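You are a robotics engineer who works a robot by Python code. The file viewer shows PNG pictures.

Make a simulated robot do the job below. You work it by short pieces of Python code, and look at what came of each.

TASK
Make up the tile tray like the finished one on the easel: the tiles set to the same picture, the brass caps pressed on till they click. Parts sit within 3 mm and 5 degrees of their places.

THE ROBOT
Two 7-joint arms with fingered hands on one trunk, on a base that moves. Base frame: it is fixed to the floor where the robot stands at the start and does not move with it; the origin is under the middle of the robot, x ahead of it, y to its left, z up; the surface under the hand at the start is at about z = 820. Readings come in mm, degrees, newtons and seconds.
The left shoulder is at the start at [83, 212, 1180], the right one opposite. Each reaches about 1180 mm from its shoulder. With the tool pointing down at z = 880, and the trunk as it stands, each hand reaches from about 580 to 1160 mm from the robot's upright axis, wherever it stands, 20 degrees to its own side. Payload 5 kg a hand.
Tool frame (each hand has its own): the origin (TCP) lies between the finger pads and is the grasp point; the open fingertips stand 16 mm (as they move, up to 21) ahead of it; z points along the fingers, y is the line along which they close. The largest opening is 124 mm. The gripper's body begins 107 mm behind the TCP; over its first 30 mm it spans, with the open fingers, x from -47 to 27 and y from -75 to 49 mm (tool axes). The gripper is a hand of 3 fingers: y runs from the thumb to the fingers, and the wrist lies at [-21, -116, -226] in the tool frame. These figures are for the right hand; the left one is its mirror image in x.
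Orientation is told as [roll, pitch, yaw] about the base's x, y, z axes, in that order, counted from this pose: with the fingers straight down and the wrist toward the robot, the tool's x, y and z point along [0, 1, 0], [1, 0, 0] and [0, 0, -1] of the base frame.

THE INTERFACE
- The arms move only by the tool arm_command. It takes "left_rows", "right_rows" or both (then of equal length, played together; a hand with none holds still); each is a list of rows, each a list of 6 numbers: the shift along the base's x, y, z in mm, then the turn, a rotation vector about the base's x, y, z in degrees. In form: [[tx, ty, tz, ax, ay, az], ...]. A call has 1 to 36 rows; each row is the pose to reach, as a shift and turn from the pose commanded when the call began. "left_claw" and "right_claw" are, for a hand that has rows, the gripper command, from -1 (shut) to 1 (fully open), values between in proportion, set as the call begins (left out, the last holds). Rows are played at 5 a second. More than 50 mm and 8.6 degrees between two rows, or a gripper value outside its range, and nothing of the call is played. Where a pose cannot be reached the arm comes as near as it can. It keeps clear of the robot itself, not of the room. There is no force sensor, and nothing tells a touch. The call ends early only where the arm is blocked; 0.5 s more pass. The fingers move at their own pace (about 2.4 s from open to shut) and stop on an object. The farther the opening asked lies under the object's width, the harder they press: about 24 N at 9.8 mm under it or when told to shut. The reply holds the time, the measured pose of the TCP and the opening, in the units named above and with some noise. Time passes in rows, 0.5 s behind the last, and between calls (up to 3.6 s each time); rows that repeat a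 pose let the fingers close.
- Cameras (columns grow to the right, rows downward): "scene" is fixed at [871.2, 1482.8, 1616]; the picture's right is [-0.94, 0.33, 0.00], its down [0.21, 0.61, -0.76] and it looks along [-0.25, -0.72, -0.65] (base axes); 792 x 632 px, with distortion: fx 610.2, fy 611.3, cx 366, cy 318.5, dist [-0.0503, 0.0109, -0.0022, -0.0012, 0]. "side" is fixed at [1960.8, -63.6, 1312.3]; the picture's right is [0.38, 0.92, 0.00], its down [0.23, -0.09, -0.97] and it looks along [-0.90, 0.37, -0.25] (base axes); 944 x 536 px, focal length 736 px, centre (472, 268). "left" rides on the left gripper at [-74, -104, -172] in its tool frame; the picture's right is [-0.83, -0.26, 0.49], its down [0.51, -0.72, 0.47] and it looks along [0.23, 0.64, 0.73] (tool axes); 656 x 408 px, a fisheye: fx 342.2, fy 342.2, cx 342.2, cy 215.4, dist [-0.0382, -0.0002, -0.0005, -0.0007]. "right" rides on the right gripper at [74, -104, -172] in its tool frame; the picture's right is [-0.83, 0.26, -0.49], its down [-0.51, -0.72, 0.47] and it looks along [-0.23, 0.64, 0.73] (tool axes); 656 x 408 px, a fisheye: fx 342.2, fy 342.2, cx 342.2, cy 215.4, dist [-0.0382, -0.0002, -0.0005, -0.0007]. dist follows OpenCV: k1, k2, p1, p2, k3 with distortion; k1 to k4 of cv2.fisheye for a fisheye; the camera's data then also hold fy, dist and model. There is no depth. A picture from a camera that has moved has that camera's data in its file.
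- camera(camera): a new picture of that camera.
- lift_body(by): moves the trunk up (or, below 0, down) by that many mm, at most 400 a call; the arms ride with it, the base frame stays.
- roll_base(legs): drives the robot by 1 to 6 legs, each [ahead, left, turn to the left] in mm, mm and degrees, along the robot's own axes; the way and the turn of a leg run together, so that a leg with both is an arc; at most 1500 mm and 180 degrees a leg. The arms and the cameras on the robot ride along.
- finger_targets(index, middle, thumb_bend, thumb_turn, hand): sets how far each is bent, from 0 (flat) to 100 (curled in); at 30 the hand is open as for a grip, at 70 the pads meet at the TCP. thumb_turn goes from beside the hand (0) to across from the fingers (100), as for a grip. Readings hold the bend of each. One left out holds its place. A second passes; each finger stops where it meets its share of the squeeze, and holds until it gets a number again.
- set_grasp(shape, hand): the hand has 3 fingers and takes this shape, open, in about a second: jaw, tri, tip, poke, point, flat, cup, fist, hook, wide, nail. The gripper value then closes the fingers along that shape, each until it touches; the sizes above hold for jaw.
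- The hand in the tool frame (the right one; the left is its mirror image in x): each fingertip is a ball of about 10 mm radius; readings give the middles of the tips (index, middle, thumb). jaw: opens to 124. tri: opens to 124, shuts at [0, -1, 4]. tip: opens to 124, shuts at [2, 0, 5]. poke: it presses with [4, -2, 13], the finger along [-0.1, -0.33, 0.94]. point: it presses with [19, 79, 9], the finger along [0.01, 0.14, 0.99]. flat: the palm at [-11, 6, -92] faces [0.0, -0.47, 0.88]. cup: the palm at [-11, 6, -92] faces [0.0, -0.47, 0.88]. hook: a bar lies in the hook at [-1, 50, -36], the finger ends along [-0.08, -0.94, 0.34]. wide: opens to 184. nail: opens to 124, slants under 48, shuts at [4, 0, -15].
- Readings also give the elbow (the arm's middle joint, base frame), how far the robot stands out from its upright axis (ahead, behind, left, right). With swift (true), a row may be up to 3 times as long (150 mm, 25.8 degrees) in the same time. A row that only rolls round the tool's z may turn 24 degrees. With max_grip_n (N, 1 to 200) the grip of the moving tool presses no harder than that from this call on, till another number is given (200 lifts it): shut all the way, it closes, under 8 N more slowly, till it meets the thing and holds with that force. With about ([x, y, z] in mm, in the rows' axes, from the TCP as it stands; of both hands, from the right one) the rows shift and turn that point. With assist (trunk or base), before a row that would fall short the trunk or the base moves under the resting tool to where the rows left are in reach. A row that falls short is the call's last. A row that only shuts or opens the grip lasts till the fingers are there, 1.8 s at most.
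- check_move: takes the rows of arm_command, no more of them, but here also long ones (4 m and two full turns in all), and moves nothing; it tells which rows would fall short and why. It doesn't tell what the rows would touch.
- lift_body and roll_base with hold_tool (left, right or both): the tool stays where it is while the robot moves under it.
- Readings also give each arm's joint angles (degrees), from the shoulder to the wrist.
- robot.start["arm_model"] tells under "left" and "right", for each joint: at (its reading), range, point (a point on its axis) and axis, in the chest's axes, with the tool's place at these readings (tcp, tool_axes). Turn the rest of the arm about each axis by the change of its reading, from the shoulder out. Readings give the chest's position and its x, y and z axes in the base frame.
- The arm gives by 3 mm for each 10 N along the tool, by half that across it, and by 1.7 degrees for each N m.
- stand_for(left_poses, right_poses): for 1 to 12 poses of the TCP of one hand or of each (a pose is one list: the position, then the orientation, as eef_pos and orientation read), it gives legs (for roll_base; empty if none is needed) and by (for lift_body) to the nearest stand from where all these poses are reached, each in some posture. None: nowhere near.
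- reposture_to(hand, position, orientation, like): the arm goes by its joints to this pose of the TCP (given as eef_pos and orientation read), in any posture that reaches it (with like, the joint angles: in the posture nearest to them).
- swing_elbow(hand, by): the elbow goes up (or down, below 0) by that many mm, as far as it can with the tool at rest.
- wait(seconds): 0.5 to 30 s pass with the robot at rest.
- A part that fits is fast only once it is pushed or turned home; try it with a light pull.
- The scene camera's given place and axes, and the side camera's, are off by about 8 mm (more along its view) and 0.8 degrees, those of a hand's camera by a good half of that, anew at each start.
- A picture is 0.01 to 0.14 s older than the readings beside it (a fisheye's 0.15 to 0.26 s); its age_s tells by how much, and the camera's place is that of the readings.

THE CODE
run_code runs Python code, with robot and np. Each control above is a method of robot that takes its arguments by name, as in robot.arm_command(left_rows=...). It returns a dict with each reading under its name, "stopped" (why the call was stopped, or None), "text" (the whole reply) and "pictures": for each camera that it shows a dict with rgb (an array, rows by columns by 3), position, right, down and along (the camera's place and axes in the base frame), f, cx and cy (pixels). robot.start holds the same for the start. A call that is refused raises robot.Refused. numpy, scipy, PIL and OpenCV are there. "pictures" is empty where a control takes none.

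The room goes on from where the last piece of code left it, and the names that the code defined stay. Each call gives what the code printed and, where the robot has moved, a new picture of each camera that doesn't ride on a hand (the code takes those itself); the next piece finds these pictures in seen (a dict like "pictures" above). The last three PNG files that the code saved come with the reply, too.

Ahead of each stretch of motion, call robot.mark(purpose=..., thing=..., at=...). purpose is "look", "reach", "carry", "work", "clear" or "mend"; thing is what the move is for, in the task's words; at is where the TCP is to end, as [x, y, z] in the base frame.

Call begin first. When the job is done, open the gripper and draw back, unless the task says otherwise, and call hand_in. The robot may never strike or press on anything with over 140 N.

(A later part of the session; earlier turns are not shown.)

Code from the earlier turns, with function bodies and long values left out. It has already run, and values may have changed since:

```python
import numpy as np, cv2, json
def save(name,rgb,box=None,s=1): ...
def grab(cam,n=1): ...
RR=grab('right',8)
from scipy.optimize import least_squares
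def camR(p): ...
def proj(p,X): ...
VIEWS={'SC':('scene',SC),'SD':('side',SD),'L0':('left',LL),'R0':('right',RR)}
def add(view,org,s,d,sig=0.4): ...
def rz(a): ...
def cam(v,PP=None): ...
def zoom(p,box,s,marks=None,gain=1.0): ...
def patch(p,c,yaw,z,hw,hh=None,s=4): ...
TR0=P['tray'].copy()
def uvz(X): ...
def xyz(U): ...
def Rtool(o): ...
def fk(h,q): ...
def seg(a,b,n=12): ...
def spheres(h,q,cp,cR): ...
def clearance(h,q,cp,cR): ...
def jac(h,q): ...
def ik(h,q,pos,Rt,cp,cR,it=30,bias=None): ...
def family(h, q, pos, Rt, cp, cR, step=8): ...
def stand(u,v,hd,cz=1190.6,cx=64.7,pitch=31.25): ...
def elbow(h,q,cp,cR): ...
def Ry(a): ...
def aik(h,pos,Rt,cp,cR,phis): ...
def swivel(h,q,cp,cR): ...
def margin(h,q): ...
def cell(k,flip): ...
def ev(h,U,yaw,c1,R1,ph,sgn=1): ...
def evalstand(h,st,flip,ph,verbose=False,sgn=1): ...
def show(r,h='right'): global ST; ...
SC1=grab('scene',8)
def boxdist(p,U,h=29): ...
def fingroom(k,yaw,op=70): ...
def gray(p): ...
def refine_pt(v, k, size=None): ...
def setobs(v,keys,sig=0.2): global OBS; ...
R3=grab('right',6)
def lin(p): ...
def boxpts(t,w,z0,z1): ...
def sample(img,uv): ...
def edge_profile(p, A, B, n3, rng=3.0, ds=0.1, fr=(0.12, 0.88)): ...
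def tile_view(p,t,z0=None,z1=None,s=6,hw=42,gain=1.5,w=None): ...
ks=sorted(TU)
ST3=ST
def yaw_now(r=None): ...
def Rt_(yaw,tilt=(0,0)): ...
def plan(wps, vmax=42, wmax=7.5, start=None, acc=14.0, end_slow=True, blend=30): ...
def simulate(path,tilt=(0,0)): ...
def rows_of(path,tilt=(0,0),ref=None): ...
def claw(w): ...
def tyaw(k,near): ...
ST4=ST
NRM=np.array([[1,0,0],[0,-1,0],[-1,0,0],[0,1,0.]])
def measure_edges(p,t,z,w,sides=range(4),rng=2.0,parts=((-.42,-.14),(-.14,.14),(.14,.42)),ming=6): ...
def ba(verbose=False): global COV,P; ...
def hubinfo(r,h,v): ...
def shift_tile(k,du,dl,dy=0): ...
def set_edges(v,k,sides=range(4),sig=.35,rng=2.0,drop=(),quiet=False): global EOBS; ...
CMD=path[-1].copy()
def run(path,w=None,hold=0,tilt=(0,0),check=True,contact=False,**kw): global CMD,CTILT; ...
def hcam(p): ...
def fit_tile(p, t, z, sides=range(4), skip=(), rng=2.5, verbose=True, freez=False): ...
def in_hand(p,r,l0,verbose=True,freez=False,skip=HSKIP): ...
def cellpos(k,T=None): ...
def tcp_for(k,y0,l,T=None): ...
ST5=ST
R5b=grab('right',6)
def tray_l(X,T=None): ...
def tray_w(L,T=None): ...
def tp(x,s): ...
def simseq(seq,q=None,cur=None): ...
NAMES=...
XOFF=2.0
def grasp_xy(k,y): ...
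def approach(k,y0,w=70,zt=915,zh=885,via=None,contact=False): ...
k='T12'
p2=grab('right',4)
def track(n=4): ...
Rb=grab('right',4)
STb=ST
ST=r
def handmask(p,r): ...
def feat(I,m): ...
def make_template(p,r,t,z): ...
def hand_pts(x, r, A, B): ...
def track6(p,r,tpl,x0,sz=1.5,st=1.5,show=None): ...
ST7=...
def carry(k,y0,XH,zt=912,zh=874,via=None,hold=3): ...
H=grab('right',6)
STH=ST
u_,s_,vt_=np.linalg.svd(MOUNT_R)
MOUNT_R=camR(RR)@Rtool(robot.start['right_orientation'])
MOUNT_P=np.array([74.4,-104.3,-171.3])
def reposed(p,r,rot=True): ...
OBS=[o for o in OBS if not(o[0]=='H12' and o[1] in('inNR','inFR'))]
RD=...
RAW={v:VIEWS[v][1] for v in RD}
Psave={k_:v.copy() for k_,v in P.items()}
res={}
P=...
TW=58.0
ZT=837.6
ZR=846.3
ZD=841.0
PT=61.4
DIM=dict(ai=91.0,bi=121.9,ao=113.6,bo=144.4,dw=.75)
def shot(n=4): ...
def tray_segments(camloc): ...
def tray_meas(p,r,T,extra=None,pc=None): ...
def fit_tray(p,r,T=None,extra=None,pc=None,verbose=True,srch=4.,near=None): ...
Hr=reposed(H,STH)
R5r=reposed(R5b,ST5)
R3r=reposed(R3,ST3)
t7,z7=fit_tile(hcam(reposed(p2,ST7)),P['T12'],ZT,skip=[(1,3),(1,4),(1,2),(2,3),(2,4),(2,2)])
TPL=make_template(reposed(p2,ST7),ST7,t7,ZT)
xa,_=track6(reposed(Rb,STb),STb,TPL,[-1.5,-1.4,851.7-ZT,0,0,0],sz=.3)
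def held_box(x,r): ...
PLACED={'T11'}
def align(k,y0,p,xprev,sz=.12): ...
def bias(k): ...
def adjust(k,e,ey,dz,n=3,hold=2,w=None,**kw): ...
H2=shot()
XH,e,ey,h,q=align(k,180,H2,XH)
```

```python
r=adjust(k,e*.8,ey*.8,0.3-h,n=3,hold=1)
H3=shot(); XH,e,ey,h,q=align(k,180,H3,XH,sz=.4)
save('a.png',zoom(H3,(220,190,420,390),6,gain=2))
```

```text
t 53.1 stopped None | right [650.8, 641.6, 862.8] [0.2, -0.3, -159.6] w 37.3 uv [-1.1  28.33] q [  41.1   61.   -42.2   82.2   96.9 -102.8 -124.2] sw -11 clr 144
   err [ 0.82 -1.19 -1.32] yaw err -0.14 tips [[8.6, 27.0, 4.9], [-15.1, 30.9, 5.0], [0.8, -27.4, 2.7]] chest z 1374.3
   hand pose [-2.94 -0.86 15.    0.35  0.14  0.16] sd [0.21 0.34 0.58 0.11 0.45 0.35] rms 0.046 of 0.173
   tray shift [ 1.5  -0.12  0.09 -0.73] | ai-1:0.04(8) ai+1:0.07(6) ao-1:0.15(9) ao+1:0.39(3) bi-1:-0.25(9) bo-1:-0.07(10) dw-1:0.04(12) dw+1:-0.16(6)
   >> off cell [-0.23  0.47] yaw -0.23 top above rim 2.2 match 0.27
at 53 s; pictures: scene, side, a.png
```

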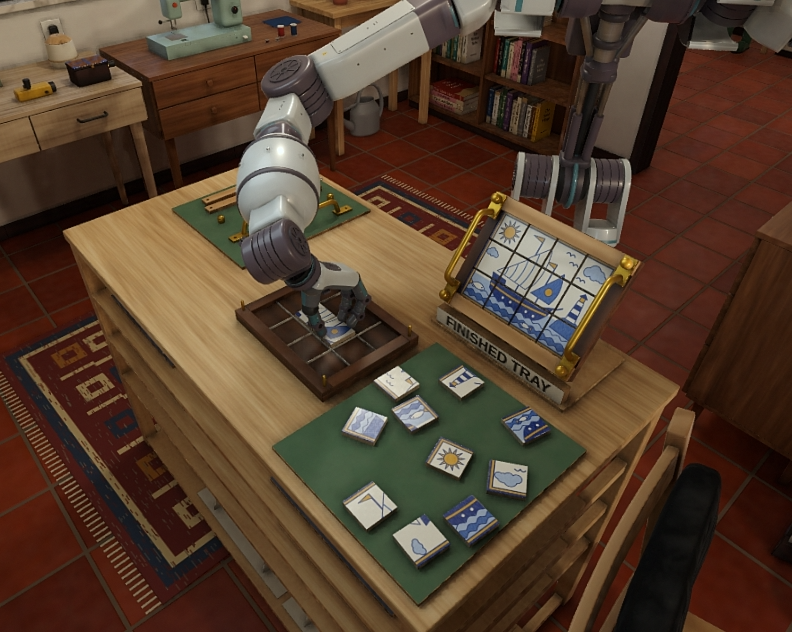

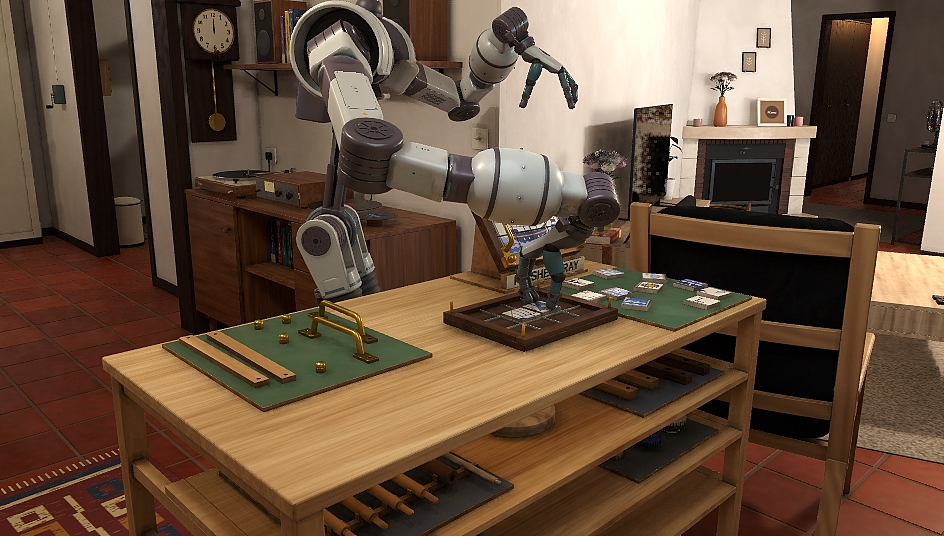

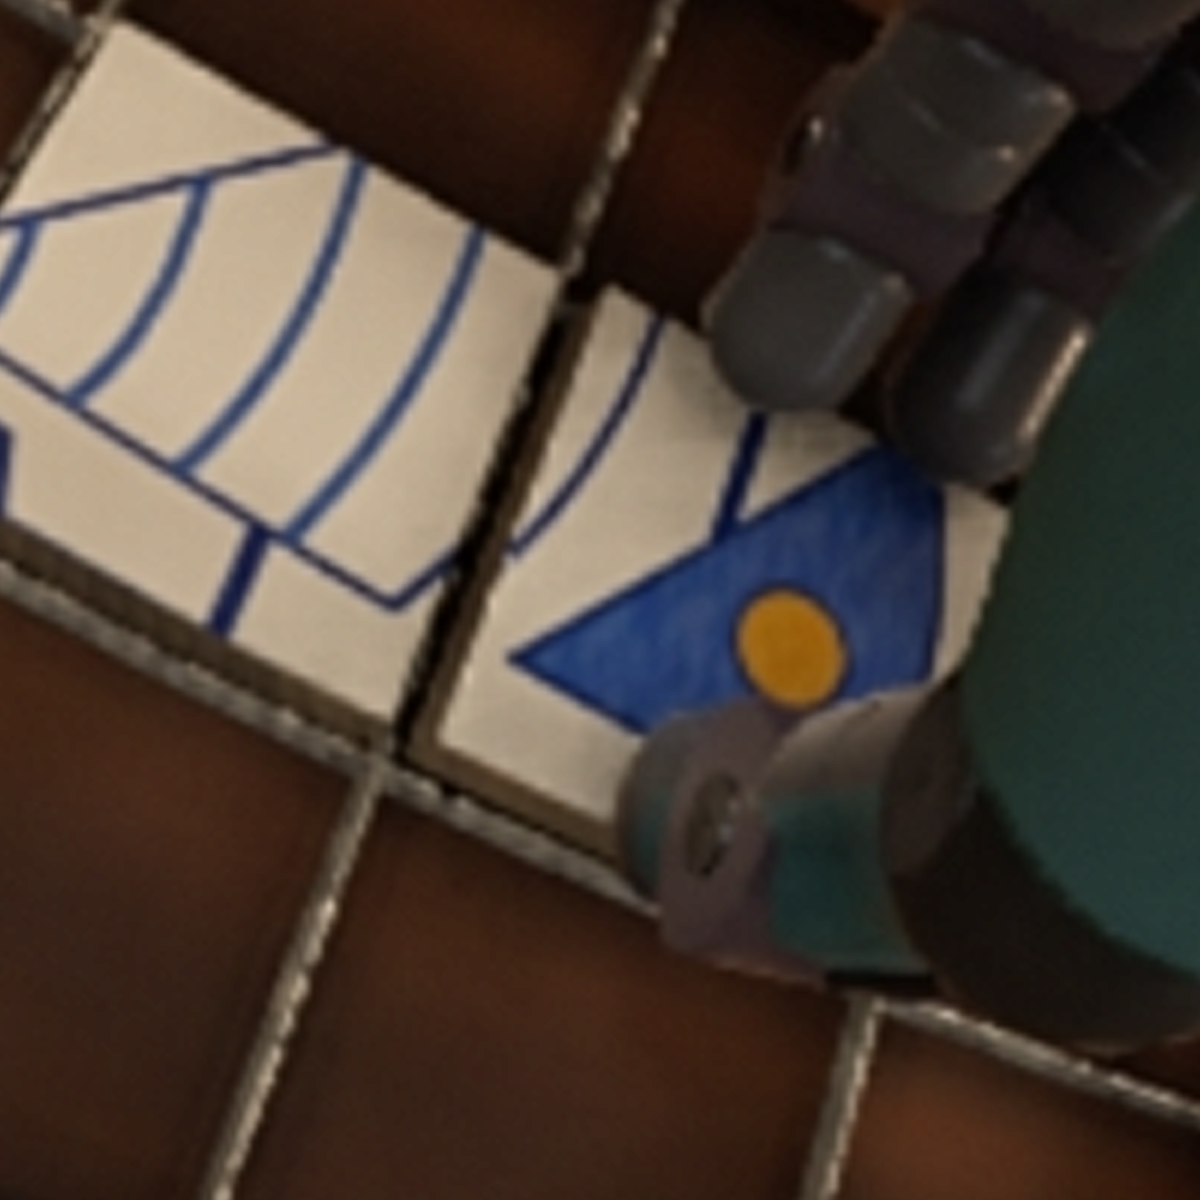

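```python
def release(k,y0,xprev,w=50):
    robot.mark(purpose='clear',thing=NAMES[k],at=[float(CMD[0]),float(CMD[1]),915.])
    r=run(np.array([CMD]*2),w=w,contact=True,check=False)
    p=shot(); x=np.array(xprev); x[2]=ST['right_eef_pos'][2]-ZR
    pl=k in PLACED; PLACED.add(k)
    x,q=track6(p,ST,TPL,x,sz=.6,st=3)
    cl=tray_l(cellpos(k)); T,dz=fit_tray(p,ST,extra=held_box(x,ST),near=cl,verbose=False)
    C=tray_l(hand_pts(x,ST,np.array([29,29,-29,-29.]),np.array([29,-29,-29,29.])),T)
    print('   >> released: off',C.mean(0)[:2]-cl[:2],'corner heights',C[:,2]-dz-ZR,'match %.2f'%q)
    return p
p=release(k,180,XH)
save('a.png',zoom(p,(220,190,420,390),5,gain=2))
```

```text
t 54.0 stopped None | right [649.4, 642.3, 862.5] [0.2, -0.2, -159.6] w 49.7 uv [-2.15 29.48] q [  41.1   61.   -42.2   82.2   96.9 -102.8 -124.2] sw -11 clr 144
   err [-0.58 -0.49 -1.62] yaw err -0.14 tips [[7.7, 34.6, 5.5], [-15.7, 34.1, 5.2], [-0.1, -35.0, 3.1]] chest z 1374.3
   hand pose [-3.37 -0.39 18.    0.25 -0.34  0.42] sd [0.23 0.36 0.62 0.1  0.47 0.3 ] rms 0.043 of 0.179
   >> released: off [-0.92  1.03] corner heights [-2.15 -2.01 -1.78 -1.92] match 0.24
at 54 s; pictures: scene, side, a.png
```

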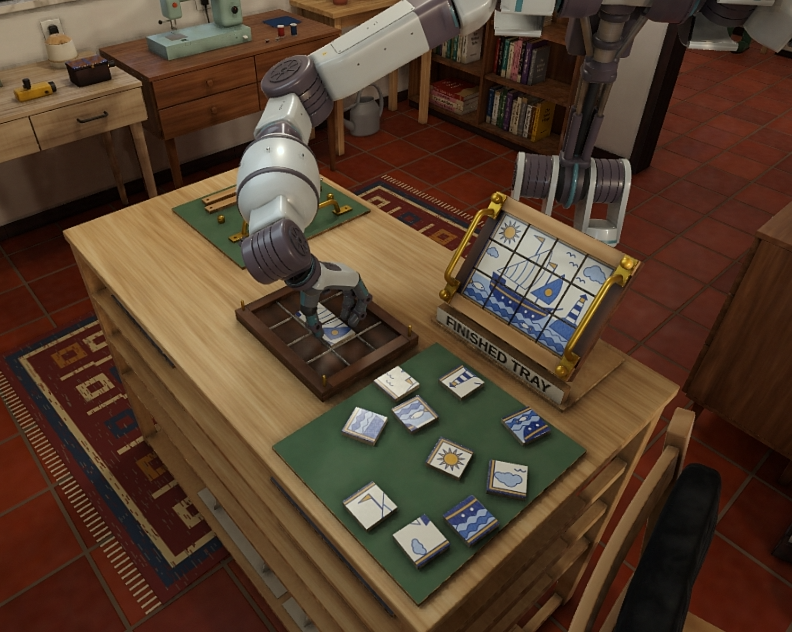

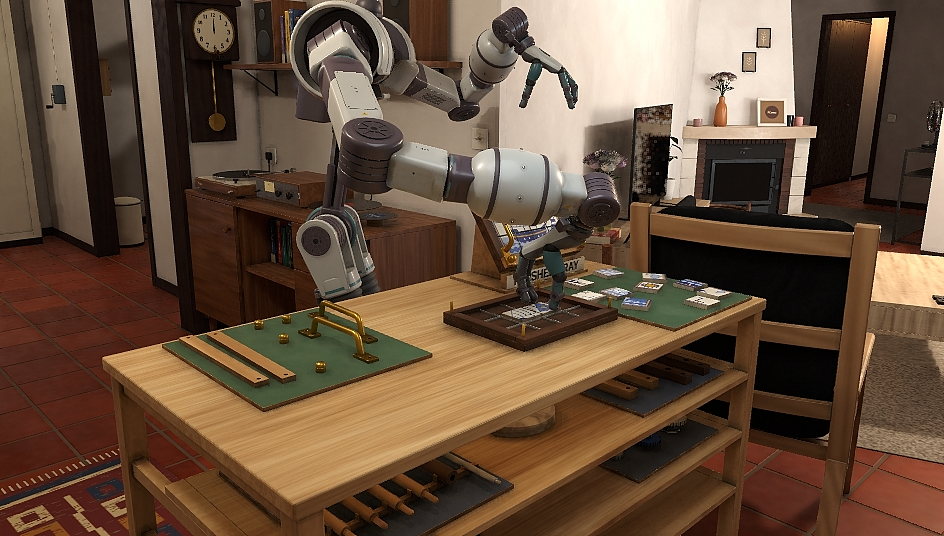

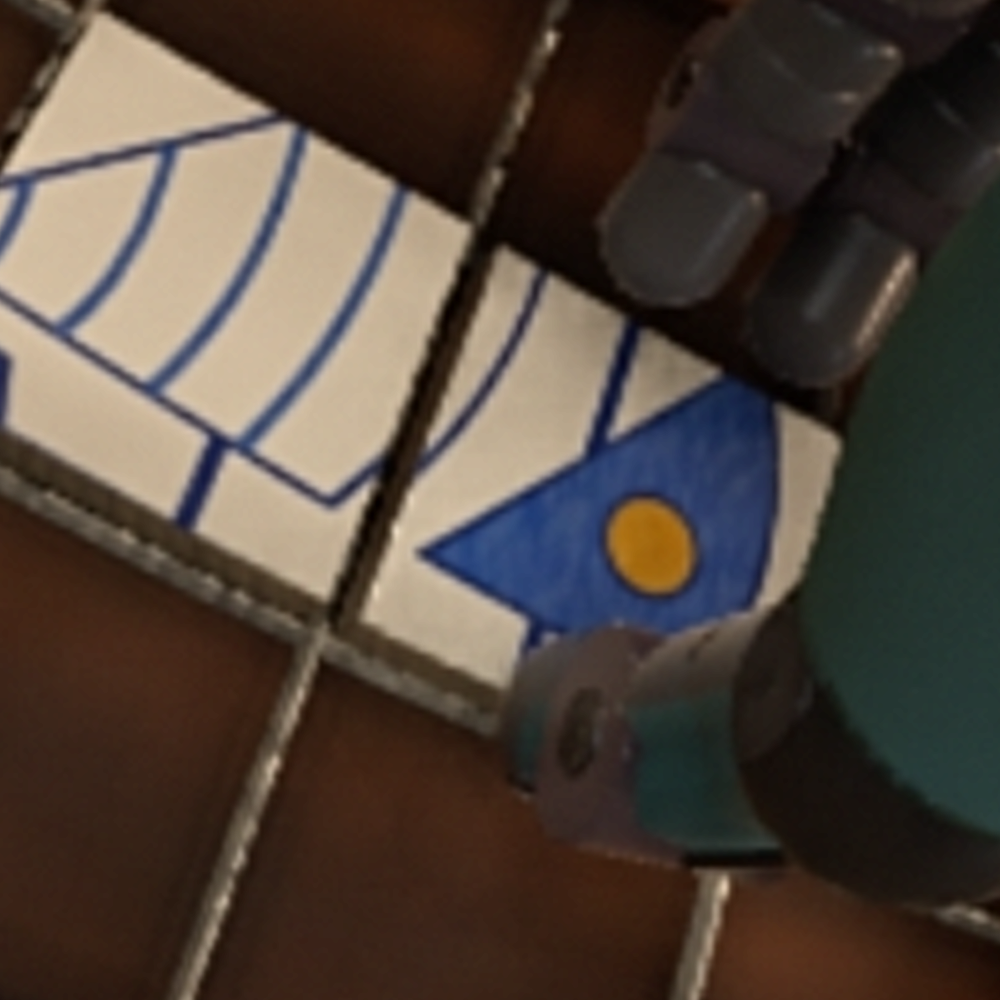

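```python
_sph=spheres
def spheres(h,q,cp,cR):
    S=_sph(h,q,cp,cR); _,_,t,R,_=fk(h,q); sx=1 if h=='right' else -1
    E=np.array([[*((t+R@np.array([l[0]*sx,l[1],l[2]]))@cR.T+cp),rr] for l,rr in [((8,57,-32),14),((-16,57,-32),14),((8,46,-5),13),((-16,46,-5),13),((0,-42,-15),14),((-4,40,-65),24)]])
    return np.vstack([S,E])
ASKIP=[(1,3),(1,4),(1,2),(2,3),(2,4),(2,2)]
def approach(k,y0,w=54,zt=912,zh=882,via=None,minclr=15):
    global TPL,TP
    y=tyaw(k,y0); g=grasp_xy(k,y); cur=CMD; err=np.array(ST['right_eef_pos'])-CMD[:3]
    path=plan([(np.r_[cur[:2],zt],cur[3])]+(via or [])+[(g+[0,0,zt],y),(g+[0,0,zh],y)],start=cur,wmax=8.2); o=simulate(path)
    assert o[:,0].min()>minclr and o[:,1].min()>3
    robot.mark(purpose='reach',thing=NAMES[k],at=[float(g[0]),float(g[1]),851.])
    run(path,w=w,hold=2,contact=True)
    return look_tile(k,y)
def look_tile(k,y):
    global TPL,TP,PA,STA
    p=shot(); pc=hcam(p); j=int(round((y-(P[k][2]-TR0[2]))/90)); t0=np.array([P[k][0],P[k][1],P[k][2]+90*j])
    t,z=fit_box(p,ST,t0)
    print('   tile vs estimate',t-t0,'z',z); TPL=make_template(p,ST,t,z); TP=(t,z); PA=p; STA=ST
    save('a.png',tile_view(pc,t,z0=z-10,z1=z,s=8,w=TW,gain=2)); return t,z
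def fit_box(p,r,t0,z0=None):
    # fit top edges and the visible bottom edges together, with a coarse search first
    z0=z0 or ZT; pc=hcam(p); img=np.log(p['rgb'].astype(np.float32)+10); hm=handmask(p,r).astype(np.float32); d=np.arange(-7,7.01,.1); t=np.array(t0,float); z=z0
    for it in range(2):
        M=[]; cl=(pc['position']-[t[0],t[1],0])@rz(t[2])
        for s in range(4):
            n=NRM[s]; tt=np.cross([0,0,1],n)
            for zz in ([z,z-10] if (cl@n-29)>25 else [z]):
                for a in (-22,-11,0,11,22):
                    X=n*TW/2+tt*a+[0,0,zz]; W=(X+tt*np.linspace(-5,5,12)[:,None,None]+n*d[None,:,None])@rz(t[2]).T+[t[0],t[1],0]; uv=proj(pc,W)
                    if sample(hm,uv[:,50:-50]).min()<.98: continue
                    g=np.linalg.norm(np.gradient(cv2.GaussianBlur(sample(img,uv).mean(0),(1,0),0,sigmaY=2),axis=0),axis=1)*10
                    M.append((np.array([n[0],n[1],np.radians(n[1]*X[0]-n[0]*X[1]),((X-cl)@n)/(cl[2]-zz)]),g,s,zz<z))
        gs=np.arange(-3.5,3.51,.2) if it==0 else np.arange(-.6,.61,.2); best=None
        for dy in ((-1.5,-1,-.5,0,.5,1,1.5) if it==0 else (0,)):
            Sx=sum(np.interp(a[0]*gs[:,None]+a[1]*gs[None,:]+a[2]*dy,d,np.minimum(g,1.)) for a,g,_,_ in M)
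            i,j=np.unravel_index(Sx.argmax(),Sx.shape)
            if best is None or Sx[i,j]>best[0]: best=(Sx[i,j],gs[i],gs[j],dy)
        x=np.array([*best[1:],0.]); A=[];bb=[];w=[];inf=[]
        for a,g,s,low in M:
            o=a@x; m=np.abs(d-o)<1.1; j=np.argmax(np.where(m,g,-1))
            if abs(d[j]-o)>.95 or g[j]<.12: continue
            sl=slice(j-7,j+8); ww=np.clip(g[sl]-g[j]*.75,0,None); A.append(a); bb.append((ww*d[sl]).sum()/ww.sum()); w.append(1/.7 if low else 1/.25); inf.append((s,low))
        A=np.array(A); bb=np.array(bb); w=np.array(w)
        x=least_squares(lambda x:np.r_[(A@x-bb)*w,(z+x[3]-z0)/.25],x,loss='soft_l1').x
        t=t+np.r_[(rz(t[2])@[x[0],x[1],0])[:2],x[2]]; z=z+x[3]
    rr=bb-A@x; print('   box',' '.join('%d%s:%.2f(%d)'%(s,'b' if lo else 't',np.median([e for e,i in zip(rr,inf) if i==(s,lo)]),inf.count((s,lo))) for s,lo in sorted(set(inf))))
    return t,z
print(fit_box(reposed(p2,ST7),ST7,P['T12']),t7)
k='T13'; t,z=approach(k,179,minclr=8)
```

```text
box 0t:0.18(5) 1t:0.79(1) 2t:0.64(2) 2b:0.06(1) 3t:0.07(5) 3b:0.00(5)
(array([742.  , 934.7 ,  36.65]), np.float64(837.8937448491614)) [742.09 934.53  36.57]
sim rows 12 min-norm: clr 27 mar 10 sw -28..-11 end -28 err 0.0003 | fixed swivel: clr 27 mar 11
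t 56.9 stopped None | right [471.4, 831.8, 882.2] [0.4, 0.1, -160.5] w 53.5 uv [-100.97  269.96] q [  52.2   41.   -47.8   83.7   91.8 -102.4 -102.5] sw -28 clr 26
   err [-0.74 -1.55  0.2 ] yaw err 0.07 tips [[8.1, 36.6, 5.1], [-15.6, 36.6, 4.7], [0.0, -36.7, 2.2]] chest z 1374.1
   box 0t:0.08(5) 2t:-0.22(2) 2b:-0.09(1) 3t:-0.01(4) 3b:0.10(4)
   tile vs estimate [1.59 1.87 0.06] z 837.6381298454219
at 57 s; pictures: scene, side, a.png
```

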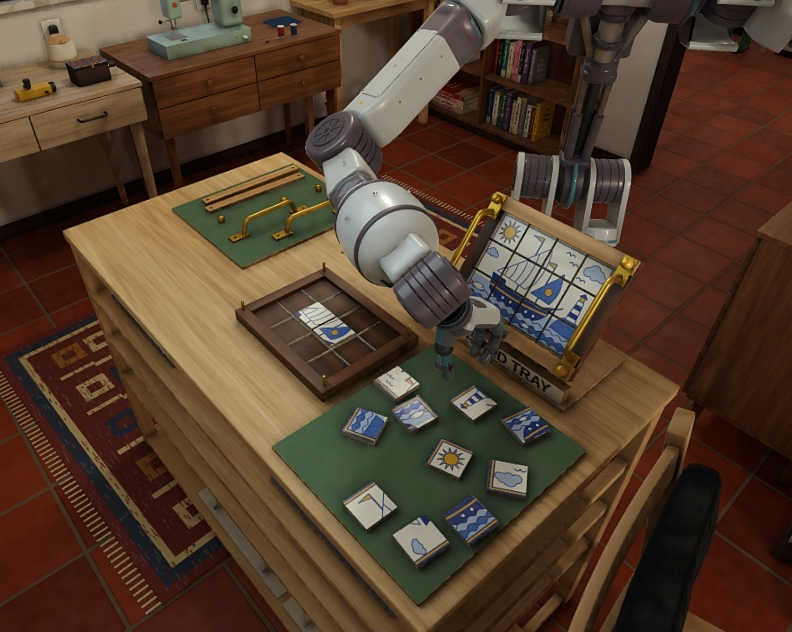

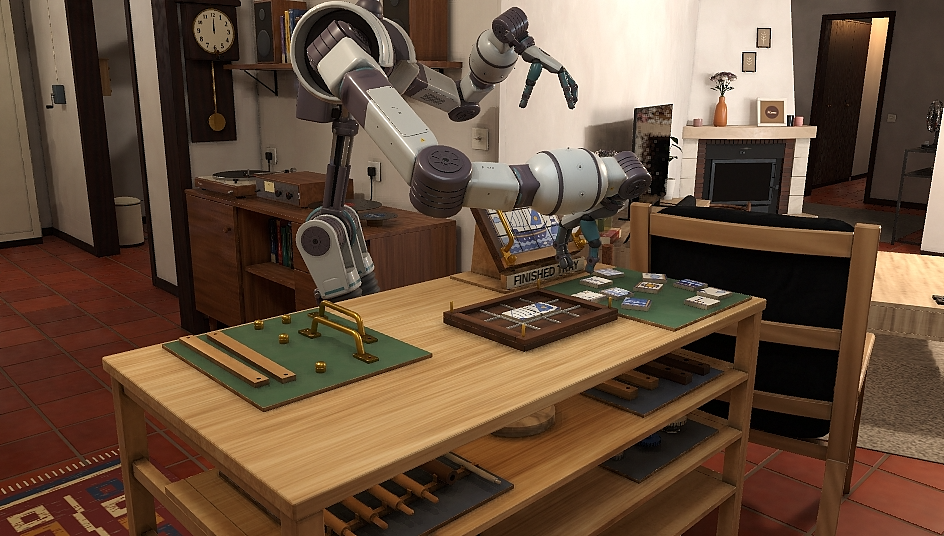

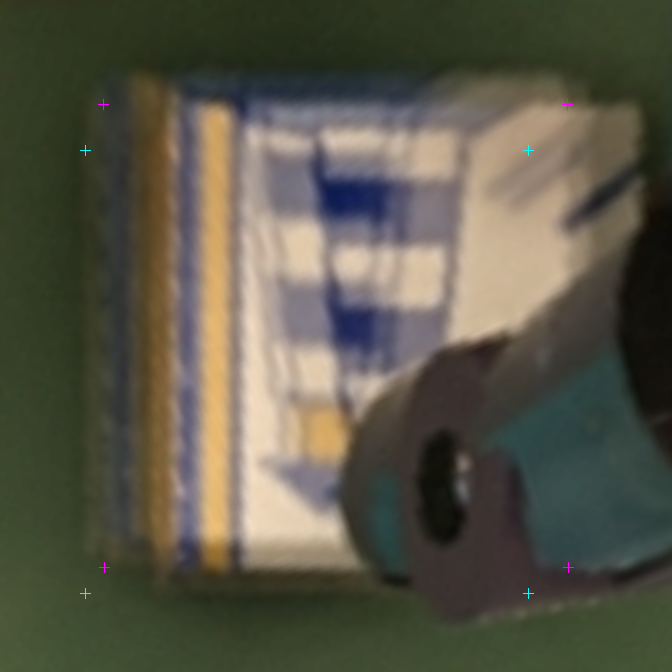

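```python
r=robot.wait(seconds=0.5); show(r); print(r['right_fingertips'])
p=shot(); SCn=grab('scene',6)
save('a.png',zoom(p,(100,100,500,408),3.5,gain=1.8))
scn=cam('SC')|{'rgb':SCn['rgb']}
im=patch(scn,xyz([40,270,0]),TR0[2],ZT,330,260,s=2.2).copy()
for kk in ks:
    l_=uvz([*P[kk][:2],0]); cv2.drawMarker(im,(int((330-(l_[1]-270))*2.2),int((260-(l_[0]-40))*2.2)),(255,0,255),0,15,1)
save('b.png',im)
```

```text
t 57.5 stopped None | right [471.7, 831.7, 881.9] [0.4, 0.1, -160.5] w 53.5 uv [-100.73  269.76] q [  52.1   41.   -47.8   83.7   91.8 -102.4 -102.5] sw -28 clr 25
[[8.1, 36.6, 5.1], [-15.6, 36.6, 4.7], [0.0, -36.7, 2.2]]
at 57 s; pictures: scene, side, a.png, b.png
```

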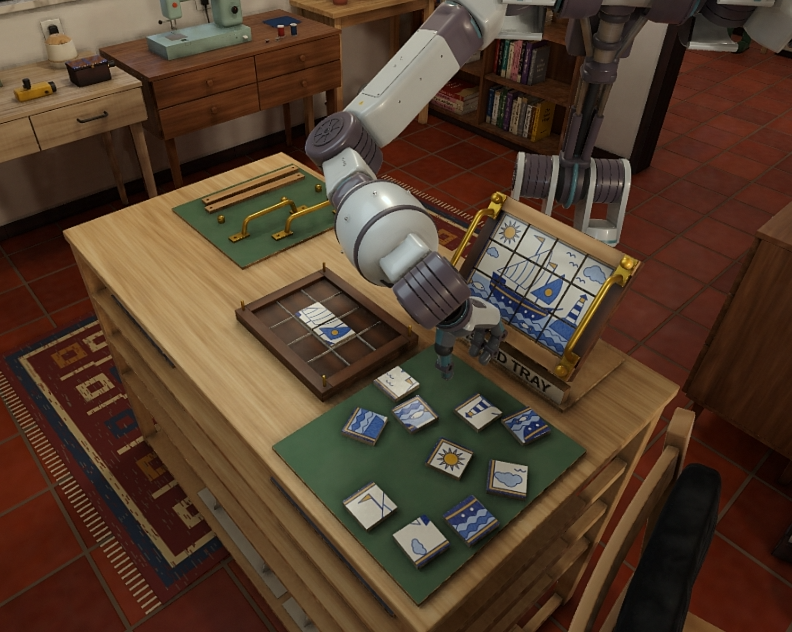

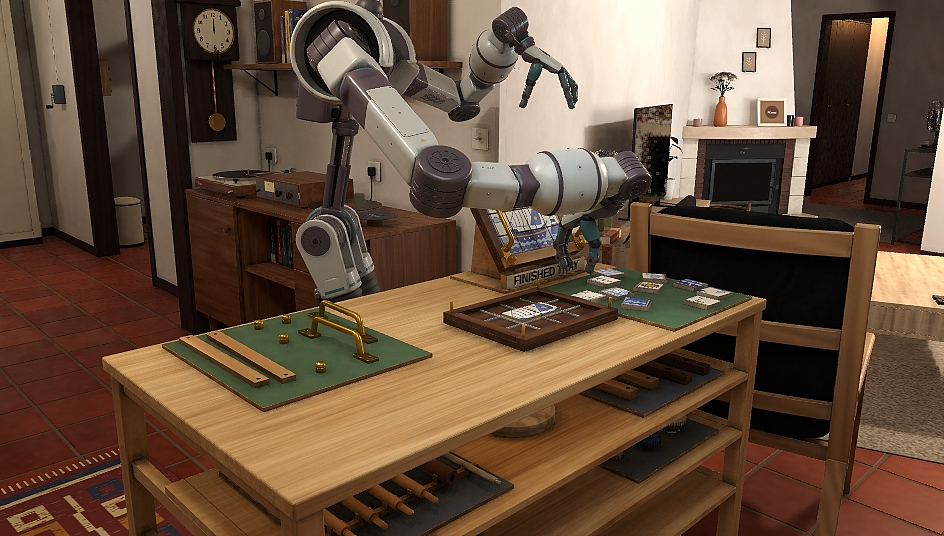

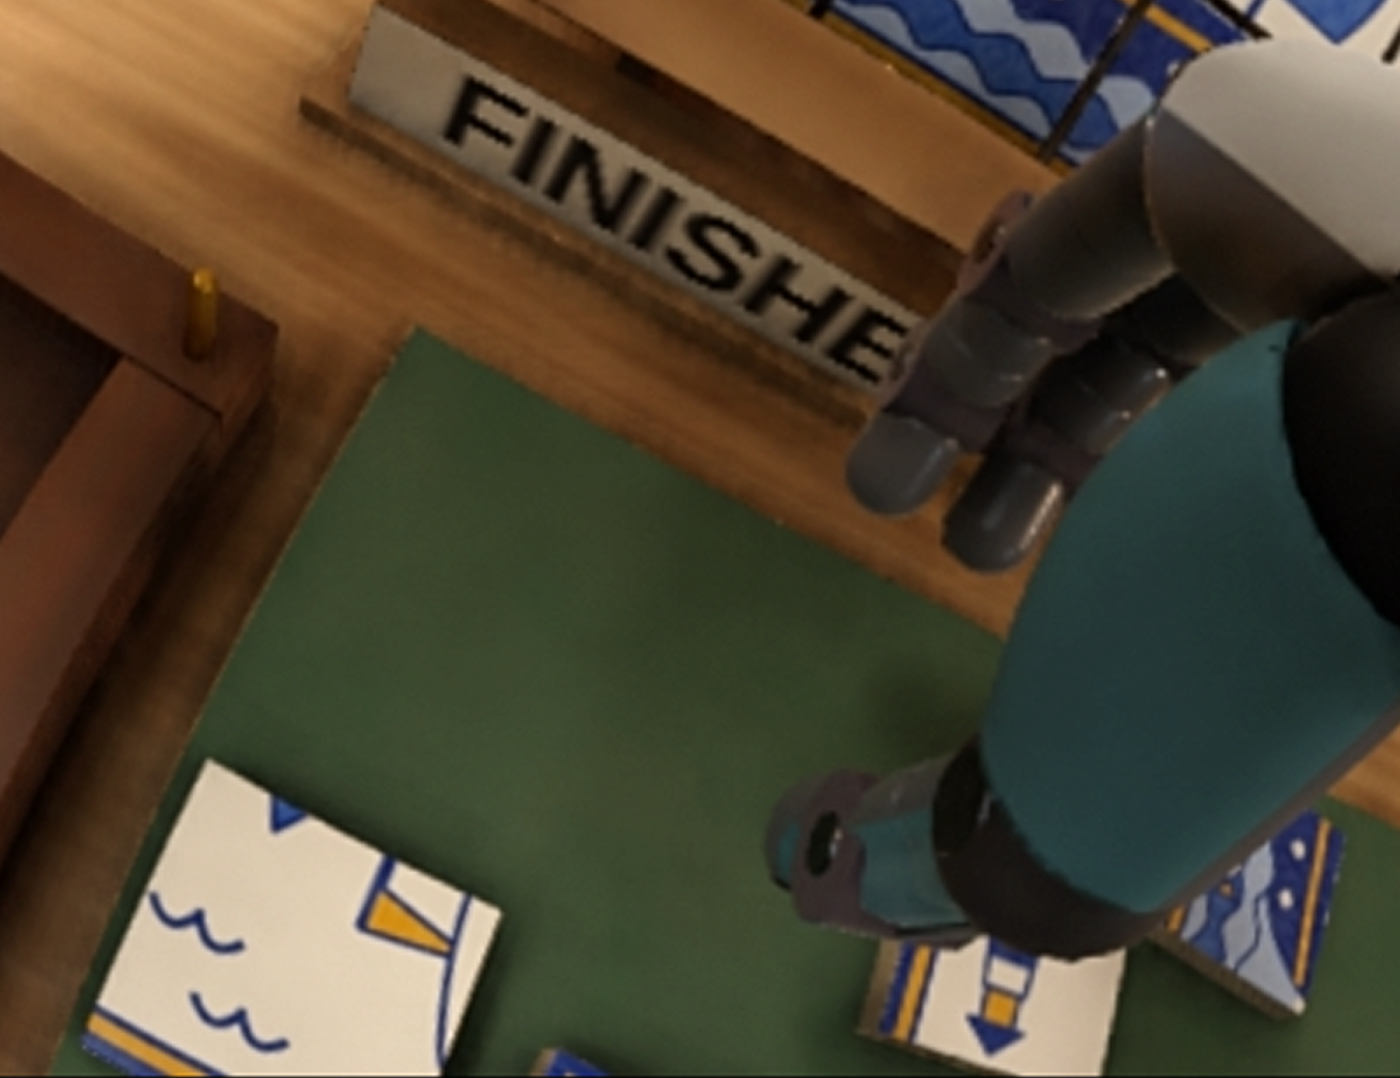

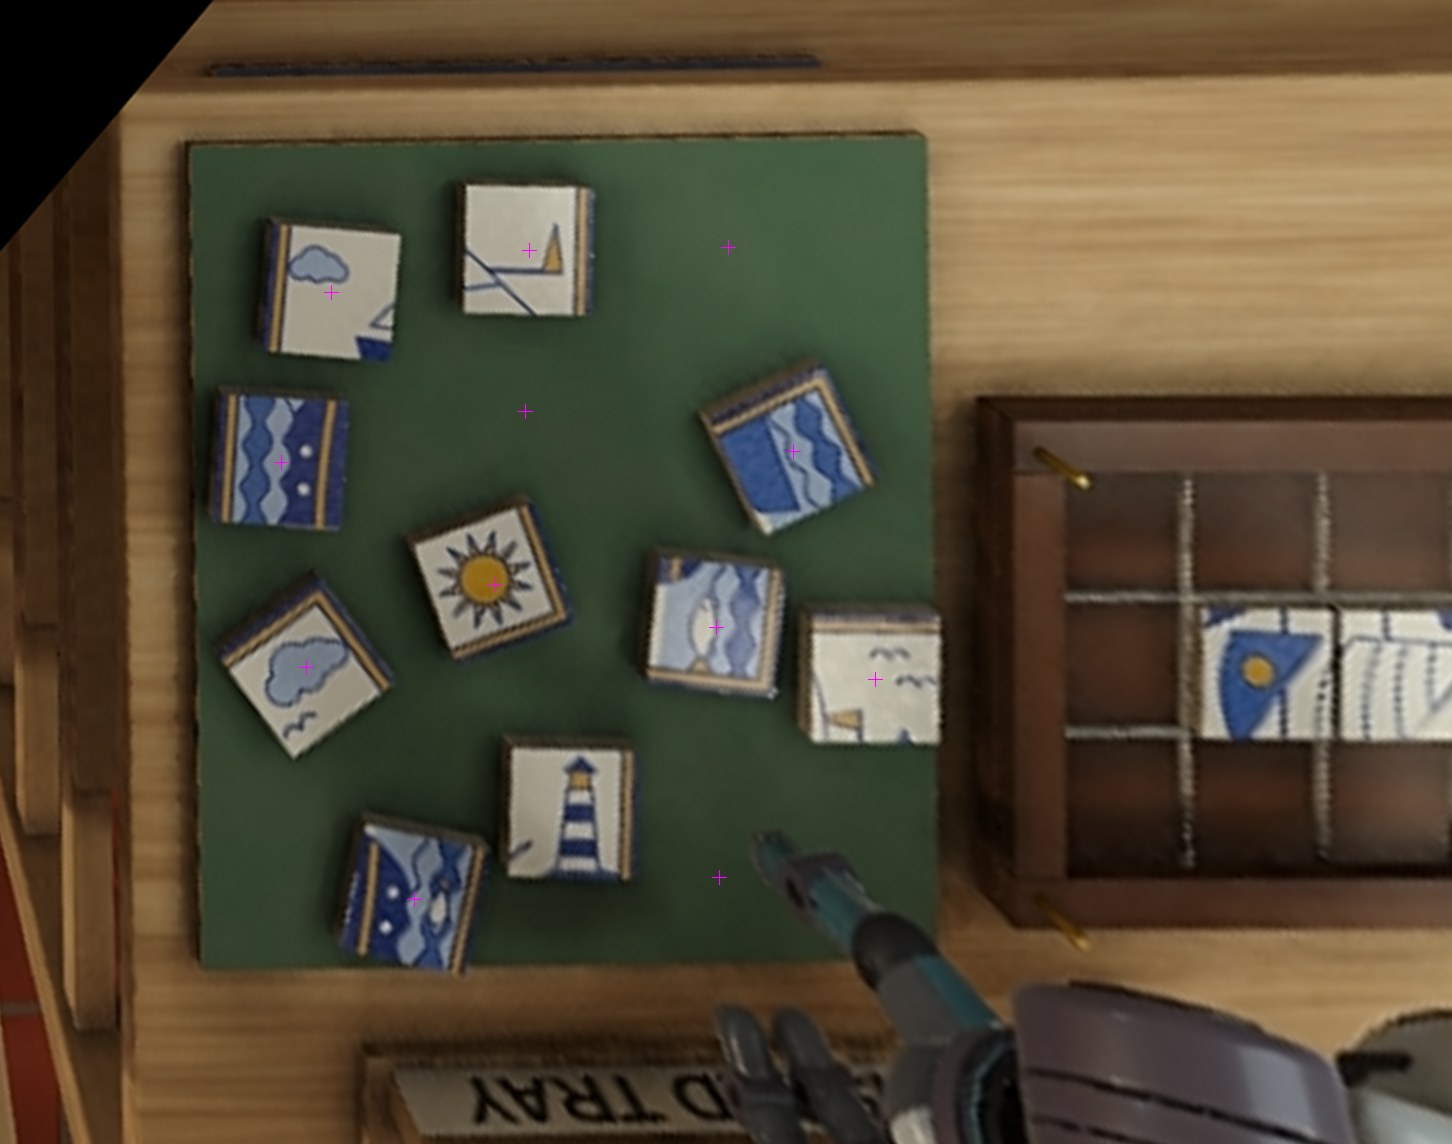

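```python
P['T13']=np.r_[xyz([-69.5,340,0])[:2],TR0[2]-1]
tt,_=fit_box(SCn|{'position':SCn['position']},ST,P['T13']) if False else fit_tile(scn,P['T13'],ZT,rng=2); print(tt-P['T13']); P['T13']=tt
y=tyaw(k,179); g=grasp_xy(k,y)
path=plan([(g+[0,0,880],y)],start=CMD,vmax=25,acc=10); o=simulate(path)
robot.mark(purpose='reach',thing=NAMES[k],at=[float(g[0]),float(g[1]),851.])
r=run(path,hold=2,contact=True)
t,z=look_tile(k,y)
```

```text
edges 0:-0.1 1:0.1 2:-0.0 3:0.1 4:0.1 |  | 0:0.0 1:-0.1 2:0.4 3:0.2 4:-0.1 | 0:0.1 1:-0.0 2:0.1 3:-0.2 4:0.0 z 837.6
[-0.04 -1.12 -0.53]
sim rows 6 min-norm: clr 29 mar 11 sw -31..-28 end -31 err 0.0001 | fixed swivel: clr 29 mar 13
t 59.1 stopped None | right [474.9, 902.6, 877.8] [0.3, -0.1, -160.5] w 53.5 uv [-72.48 334.87] q [  58.1   33.   -49.5   70.7   89.  -104.  -106.3] sw -31 clr 49
   err [-0.64 -2.52 -2.2 ] yaw err 0.16 tips [[8.1, 36.6, 5.1], [-15.6, 36.6, 4.7], [0.0, -36.7, 2.2]] chest z 1374.0
   box 0t:0.06(5) 2t:0.17(1) 2b:-0.36(2) 3t:0.03(5) 3b:-0.46(5)
   tile vs estimate [-1.21  2.44  0.2 ] z 837.6141070577717
at 59 s; pictures: scene, side, a.png
```

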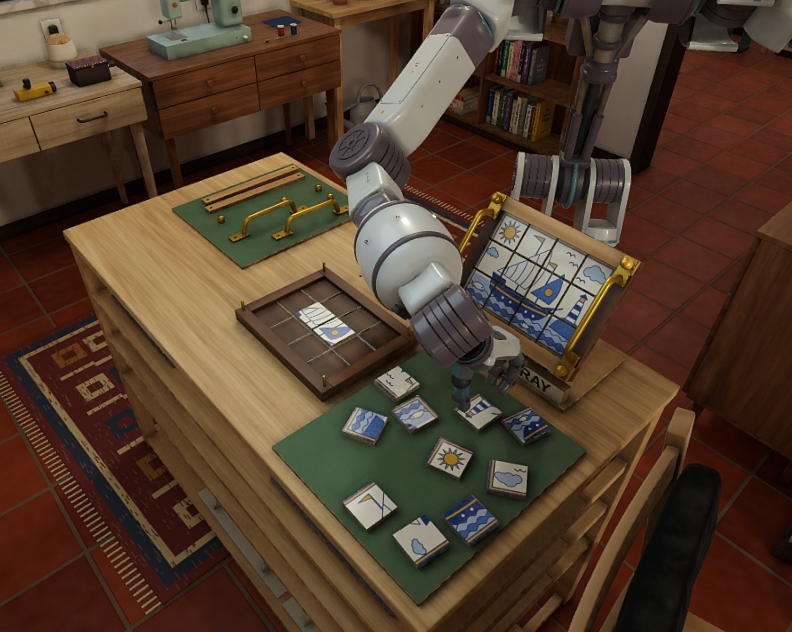

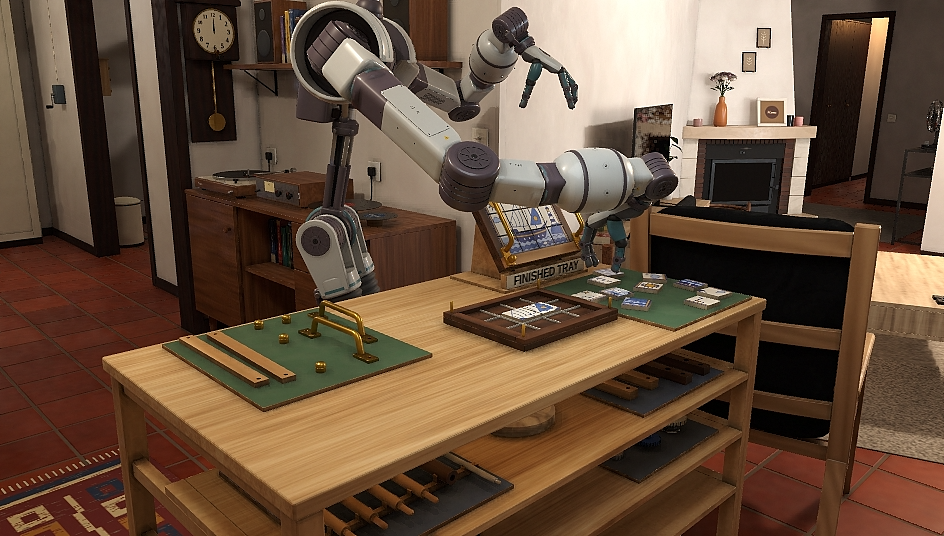

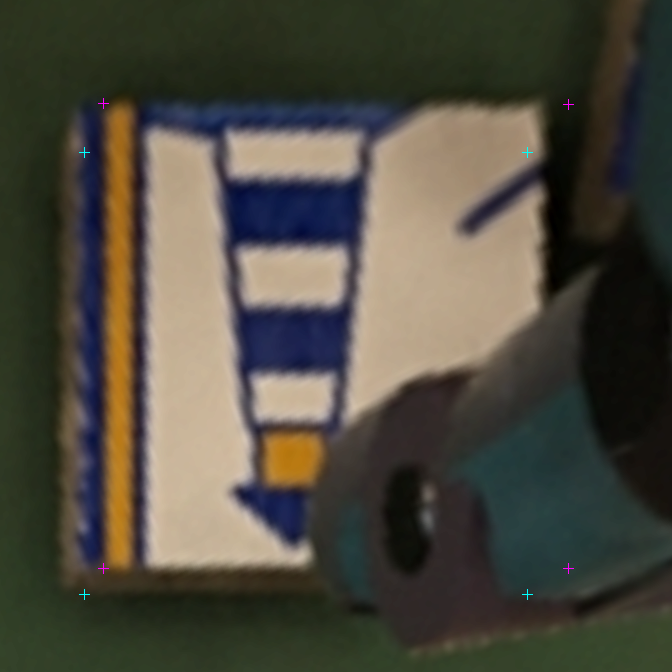

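```python
def handmask(p,r):
    m=np.ones(p['rgb'].shape[:2],np.uint8)
    tips=np.array(r['right_fingertips'])@Rtool(r['right_orientation']).T+r['right_eef_pos']; uv=proj(hcam(p),tips)
    I=lambda x:tuple(int(round(a)) for a in x)
    for u in uv[:2]: cv2.circle(m,I(u),18,0,-1); cv2.line(m,I(u),I(u+[30,-40]),0,36)
    cv2.circle(m,I(uv[2]),23,0,-1); cv2.line(m,I(uv[2]+[8,-1]),(420,330),0,50)
    cv2.fillPoly(m,[np.array([(420,215),(396,250),(384,280),(376,310),(372,408),(656,408),(656,200)])],0)
    return m
def borders(k,j):
    r_,c_=int(k[1]),int(k[2]); pic=[s for s,on in enumerate([r_==0,c_==3,r_==2,c_==0]) if on]
    return [(s+j)%4 for s in pic]
def fit_box(p,r,t0,bord=(),z0=None,srch=4.):
    z0=z0 or ZT; pc=hcam(p); img=np.log(p['rgb'].astype(np.float32)+10); hm=handmask(p,r).astype(np.float32); d=np.arange(-8,8.01,.1); t=np.array(t0,float); z=z0
    for it in range(2):
        M=[]; cl=(pc['position']-[t[0],t[1],0])@rz(t[2])
        for s in range(4):
            n=NRM[s]; tt=np.cross([0,0,1],n)
            for nm,zz,off in [('t',z,0)]+([('b',z-10,0)] if (cl@n-29)>25 else [])+([('g',z,3.4),('h',z,7.1)] if s in bord else []):
                for a in (-23,-14,-5,5,14,23):
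                    if off and abs(a)>20 and ((s+(3 if a>0 else 1))%4 in bord): continue
                    X=n*(TW/2-off)+tt*a+[0,0,zz]; W=(X+tt*np.linspace(-4,4,12)[:,None,None]+n*d[None,:,None])@rz(t[2]).T+[t[0],t[1],0]; uv=proj(pc,W)
                    if sample(hm,uv[:,68:-68]).min()<.98: continue
                    G=np.gradient(cv2.GaussianBlur(sample(img,uv).mean(0),(1,0),0,sigmaY=2),axis=0)*10
                    g=np.linalg.norm(G,axis=1) if not off else np.clip((G[:,0]-G[:,2])*(-1 if nm=='g' else 1),0,None)
                    M.append((np.array([n[0],n[1],np.radians(n[1]*X[0]-n[0]*X[1]),((X-cl)@n)/(cl[2]-zz)]),g,s,nm))
        gs=np.arange(-srch,srch+.01,.2) if it==0 else np.arange(-.6,.61,.2); best=None
        for dy in ((-1.5,-1,-.5,0,.5,1,1.5) if it==0 else (0,)):
            Sx=sum(np.interp(a[0]*gs[:,None]+a[1]*gs[None,:]+a[2]*dy,d,np.minimum(g,1.)) for a,g,_,_ in M)
            i,j=np.unravel_index(Sx.argmax(),Sx.shape)
            if best is None or Sx[i,j]>best[0]: best=(Sx[i,j],gs[i],gs[j],dy)
        x=np.array([*best[1:],0.]); A=[];bb=[];w=[];inf=[]
        for a,g,s,nm in M:
            o=a@x; m=np.abs(d-o)<1.1; j=np.argmax(np.where(m,g,-1))
            if abs(d[j]-o)>.95 or g[j]<.12: continue
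            sl=slice(j-7,j+8); ww=np.clip(g[sl]-g[j]*.75,0,None); A.append(a); bb.append((ww*d[sl]).sum()/ww.sum()); w.append({'t':1/.25 if s not in bord else 1/.5,'b':1/.7,'g':1/.4,'h':1/.4}[nm]); inf.append((s,nm))
        A=np.array(A); bb=np.array(bb); w=np.array(w)
        x=least_squares(lambda x:np.r_[(A@x-bb)*w,(z+x[3]-z0)/.25],x,loss='soft_l1').x
        t=t+np.r_[(rz(t[2])@[x[0],x[1],0])[:2],x[2]]; z=z+x[3]
    rr=bb-A@x; print('   box',' '.join('%d%s:%.2f(%d)'%(s,lo,np.median([e for e,i in zip(rr,inf) if i==(s,lo)]),inf.count((s,lo))) for s,lo in sorted(set(inf))))
    return t,z
def look_tile(k,y,p=None):
    global TPL,TP,PA,STA
    p=p or shot(); pc=hcam(p); j=int(round((y-(P[k][2]-TR0[2]))/90)); t0=np.array([P[k][0],P[k][1],P[k][2]+90*j])
    t,z=fit_box(p,ST,t0,borders(k,j))
    print('   tile vs estimate',t-t0,'z %.1f'%z); TPL=make_template(p,ST,t,z); TP=(t,z); PA=p; STA=ST
    save('a.png',tile_view(pc,t,z0=z-10,z1=z,s=8,w=TW,gain=2)); return t,z
t,z=look_tile(k,y,PA)
```

```text
box 0t:0.04(6) 1t:0.22(1) 2b:-0.39(3) 2t:0.18(2) 3b:-0.21(6) 3g:0.31(6) 3h:0.04(6) 3t:-0.80(2)
   tile vs estimate [-0.02 -0.64 -0.07] z 837.7
at 59 s; pictures: a.png
```

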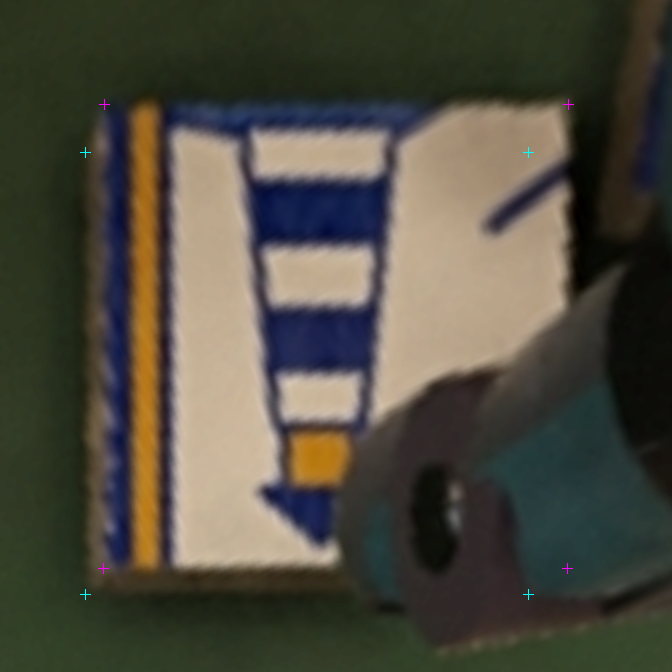

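```python
def grip(k,zrel=13.2,F=8):
    global XH,PG
    t,z=TP; y=t[2]-TR0[2]; y=(y+110)%360-110
    g=np.array([t[0],t[1],z+zrel])+Rt_(y)@[XOFF,1.0,0]
    d=np.r_[g-ST['right_eef_pos'],y-yaw_now()]
    path=np.array([CMD+d*[a,a,b_,a] for a,b_ in [(.6,.2),(1,.5),(1,.78),(1,.94),(1,1)]])
    run(path,contact=True,check=False)
    run(np.array([CMD]*4),w=16,contact=True,check=False,max_grip_n=F)
    p=shot(); PG=p; R=Rtool(ST['right_orientation']); l=(np.array([t[0],t[1],z])-ST['right_eef_pos'])@R
    x0=np.r_[l,(t[2]-ST['right_orientation'][2]+180)%360-180,0,0]
    XH,q=track6(p,ST,TPL,x0,sz=.15,st=.6); print('   expected',x0,'match %.2f'%q,'width',ST['right_gripper_width'])
    save('b.png',zoom(p,(260,200,420,380),5,gain=2))
    return 33<ST['right_gripper_width']<43 and q<.5
print(grip(k))
```

```text
t 60.5 stopped None | right [474.6, 905.9, 852.5] [0.3, -0.2, -161.0] w 53.5 uv [-71.59 338.06] q [  57.6   32.2  -50.9   68.    88.4 -101.9 -108.3] sw -30 clr 44
   err [-1.56 -1.1  -0.57] yaw err -0.11 tips [[8.1, 36.6, 5.1], [-15.6, 36.6, 4.7], [0.0, -36.7, 2.2]] chest z 1374.3
t 61.6 stopped None | right [475.7, 906.5, 851.7] [0.2, -0.2, -161.0] w 37.8 uv [-70.35 338.23] q [  57.7   32.2  -50.8   67.9   88.5 -101.9 -108.4] sw -30 clr 45
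   err [-0.46 -0.5  -1.37] yaw err -0.11 tips [[7.9, 25.9, 4.1], [-16.0, 29.9, 4.3], [-0.6, -28.6, 3.5]] chest z 1374.3
   hand pose [-1.93 -2.44 13.92 -0.38 -0.05  0.08] sd [0.1  0.16 0.25 0.09 0.26 0.27] rms 0.055 of 0.288
   expected [-0.21 -0.21 14.03  0.27  0.    0.  ] match 0.19 width 37.8
True
at 62 s; pictures: scene, side, b.png
```

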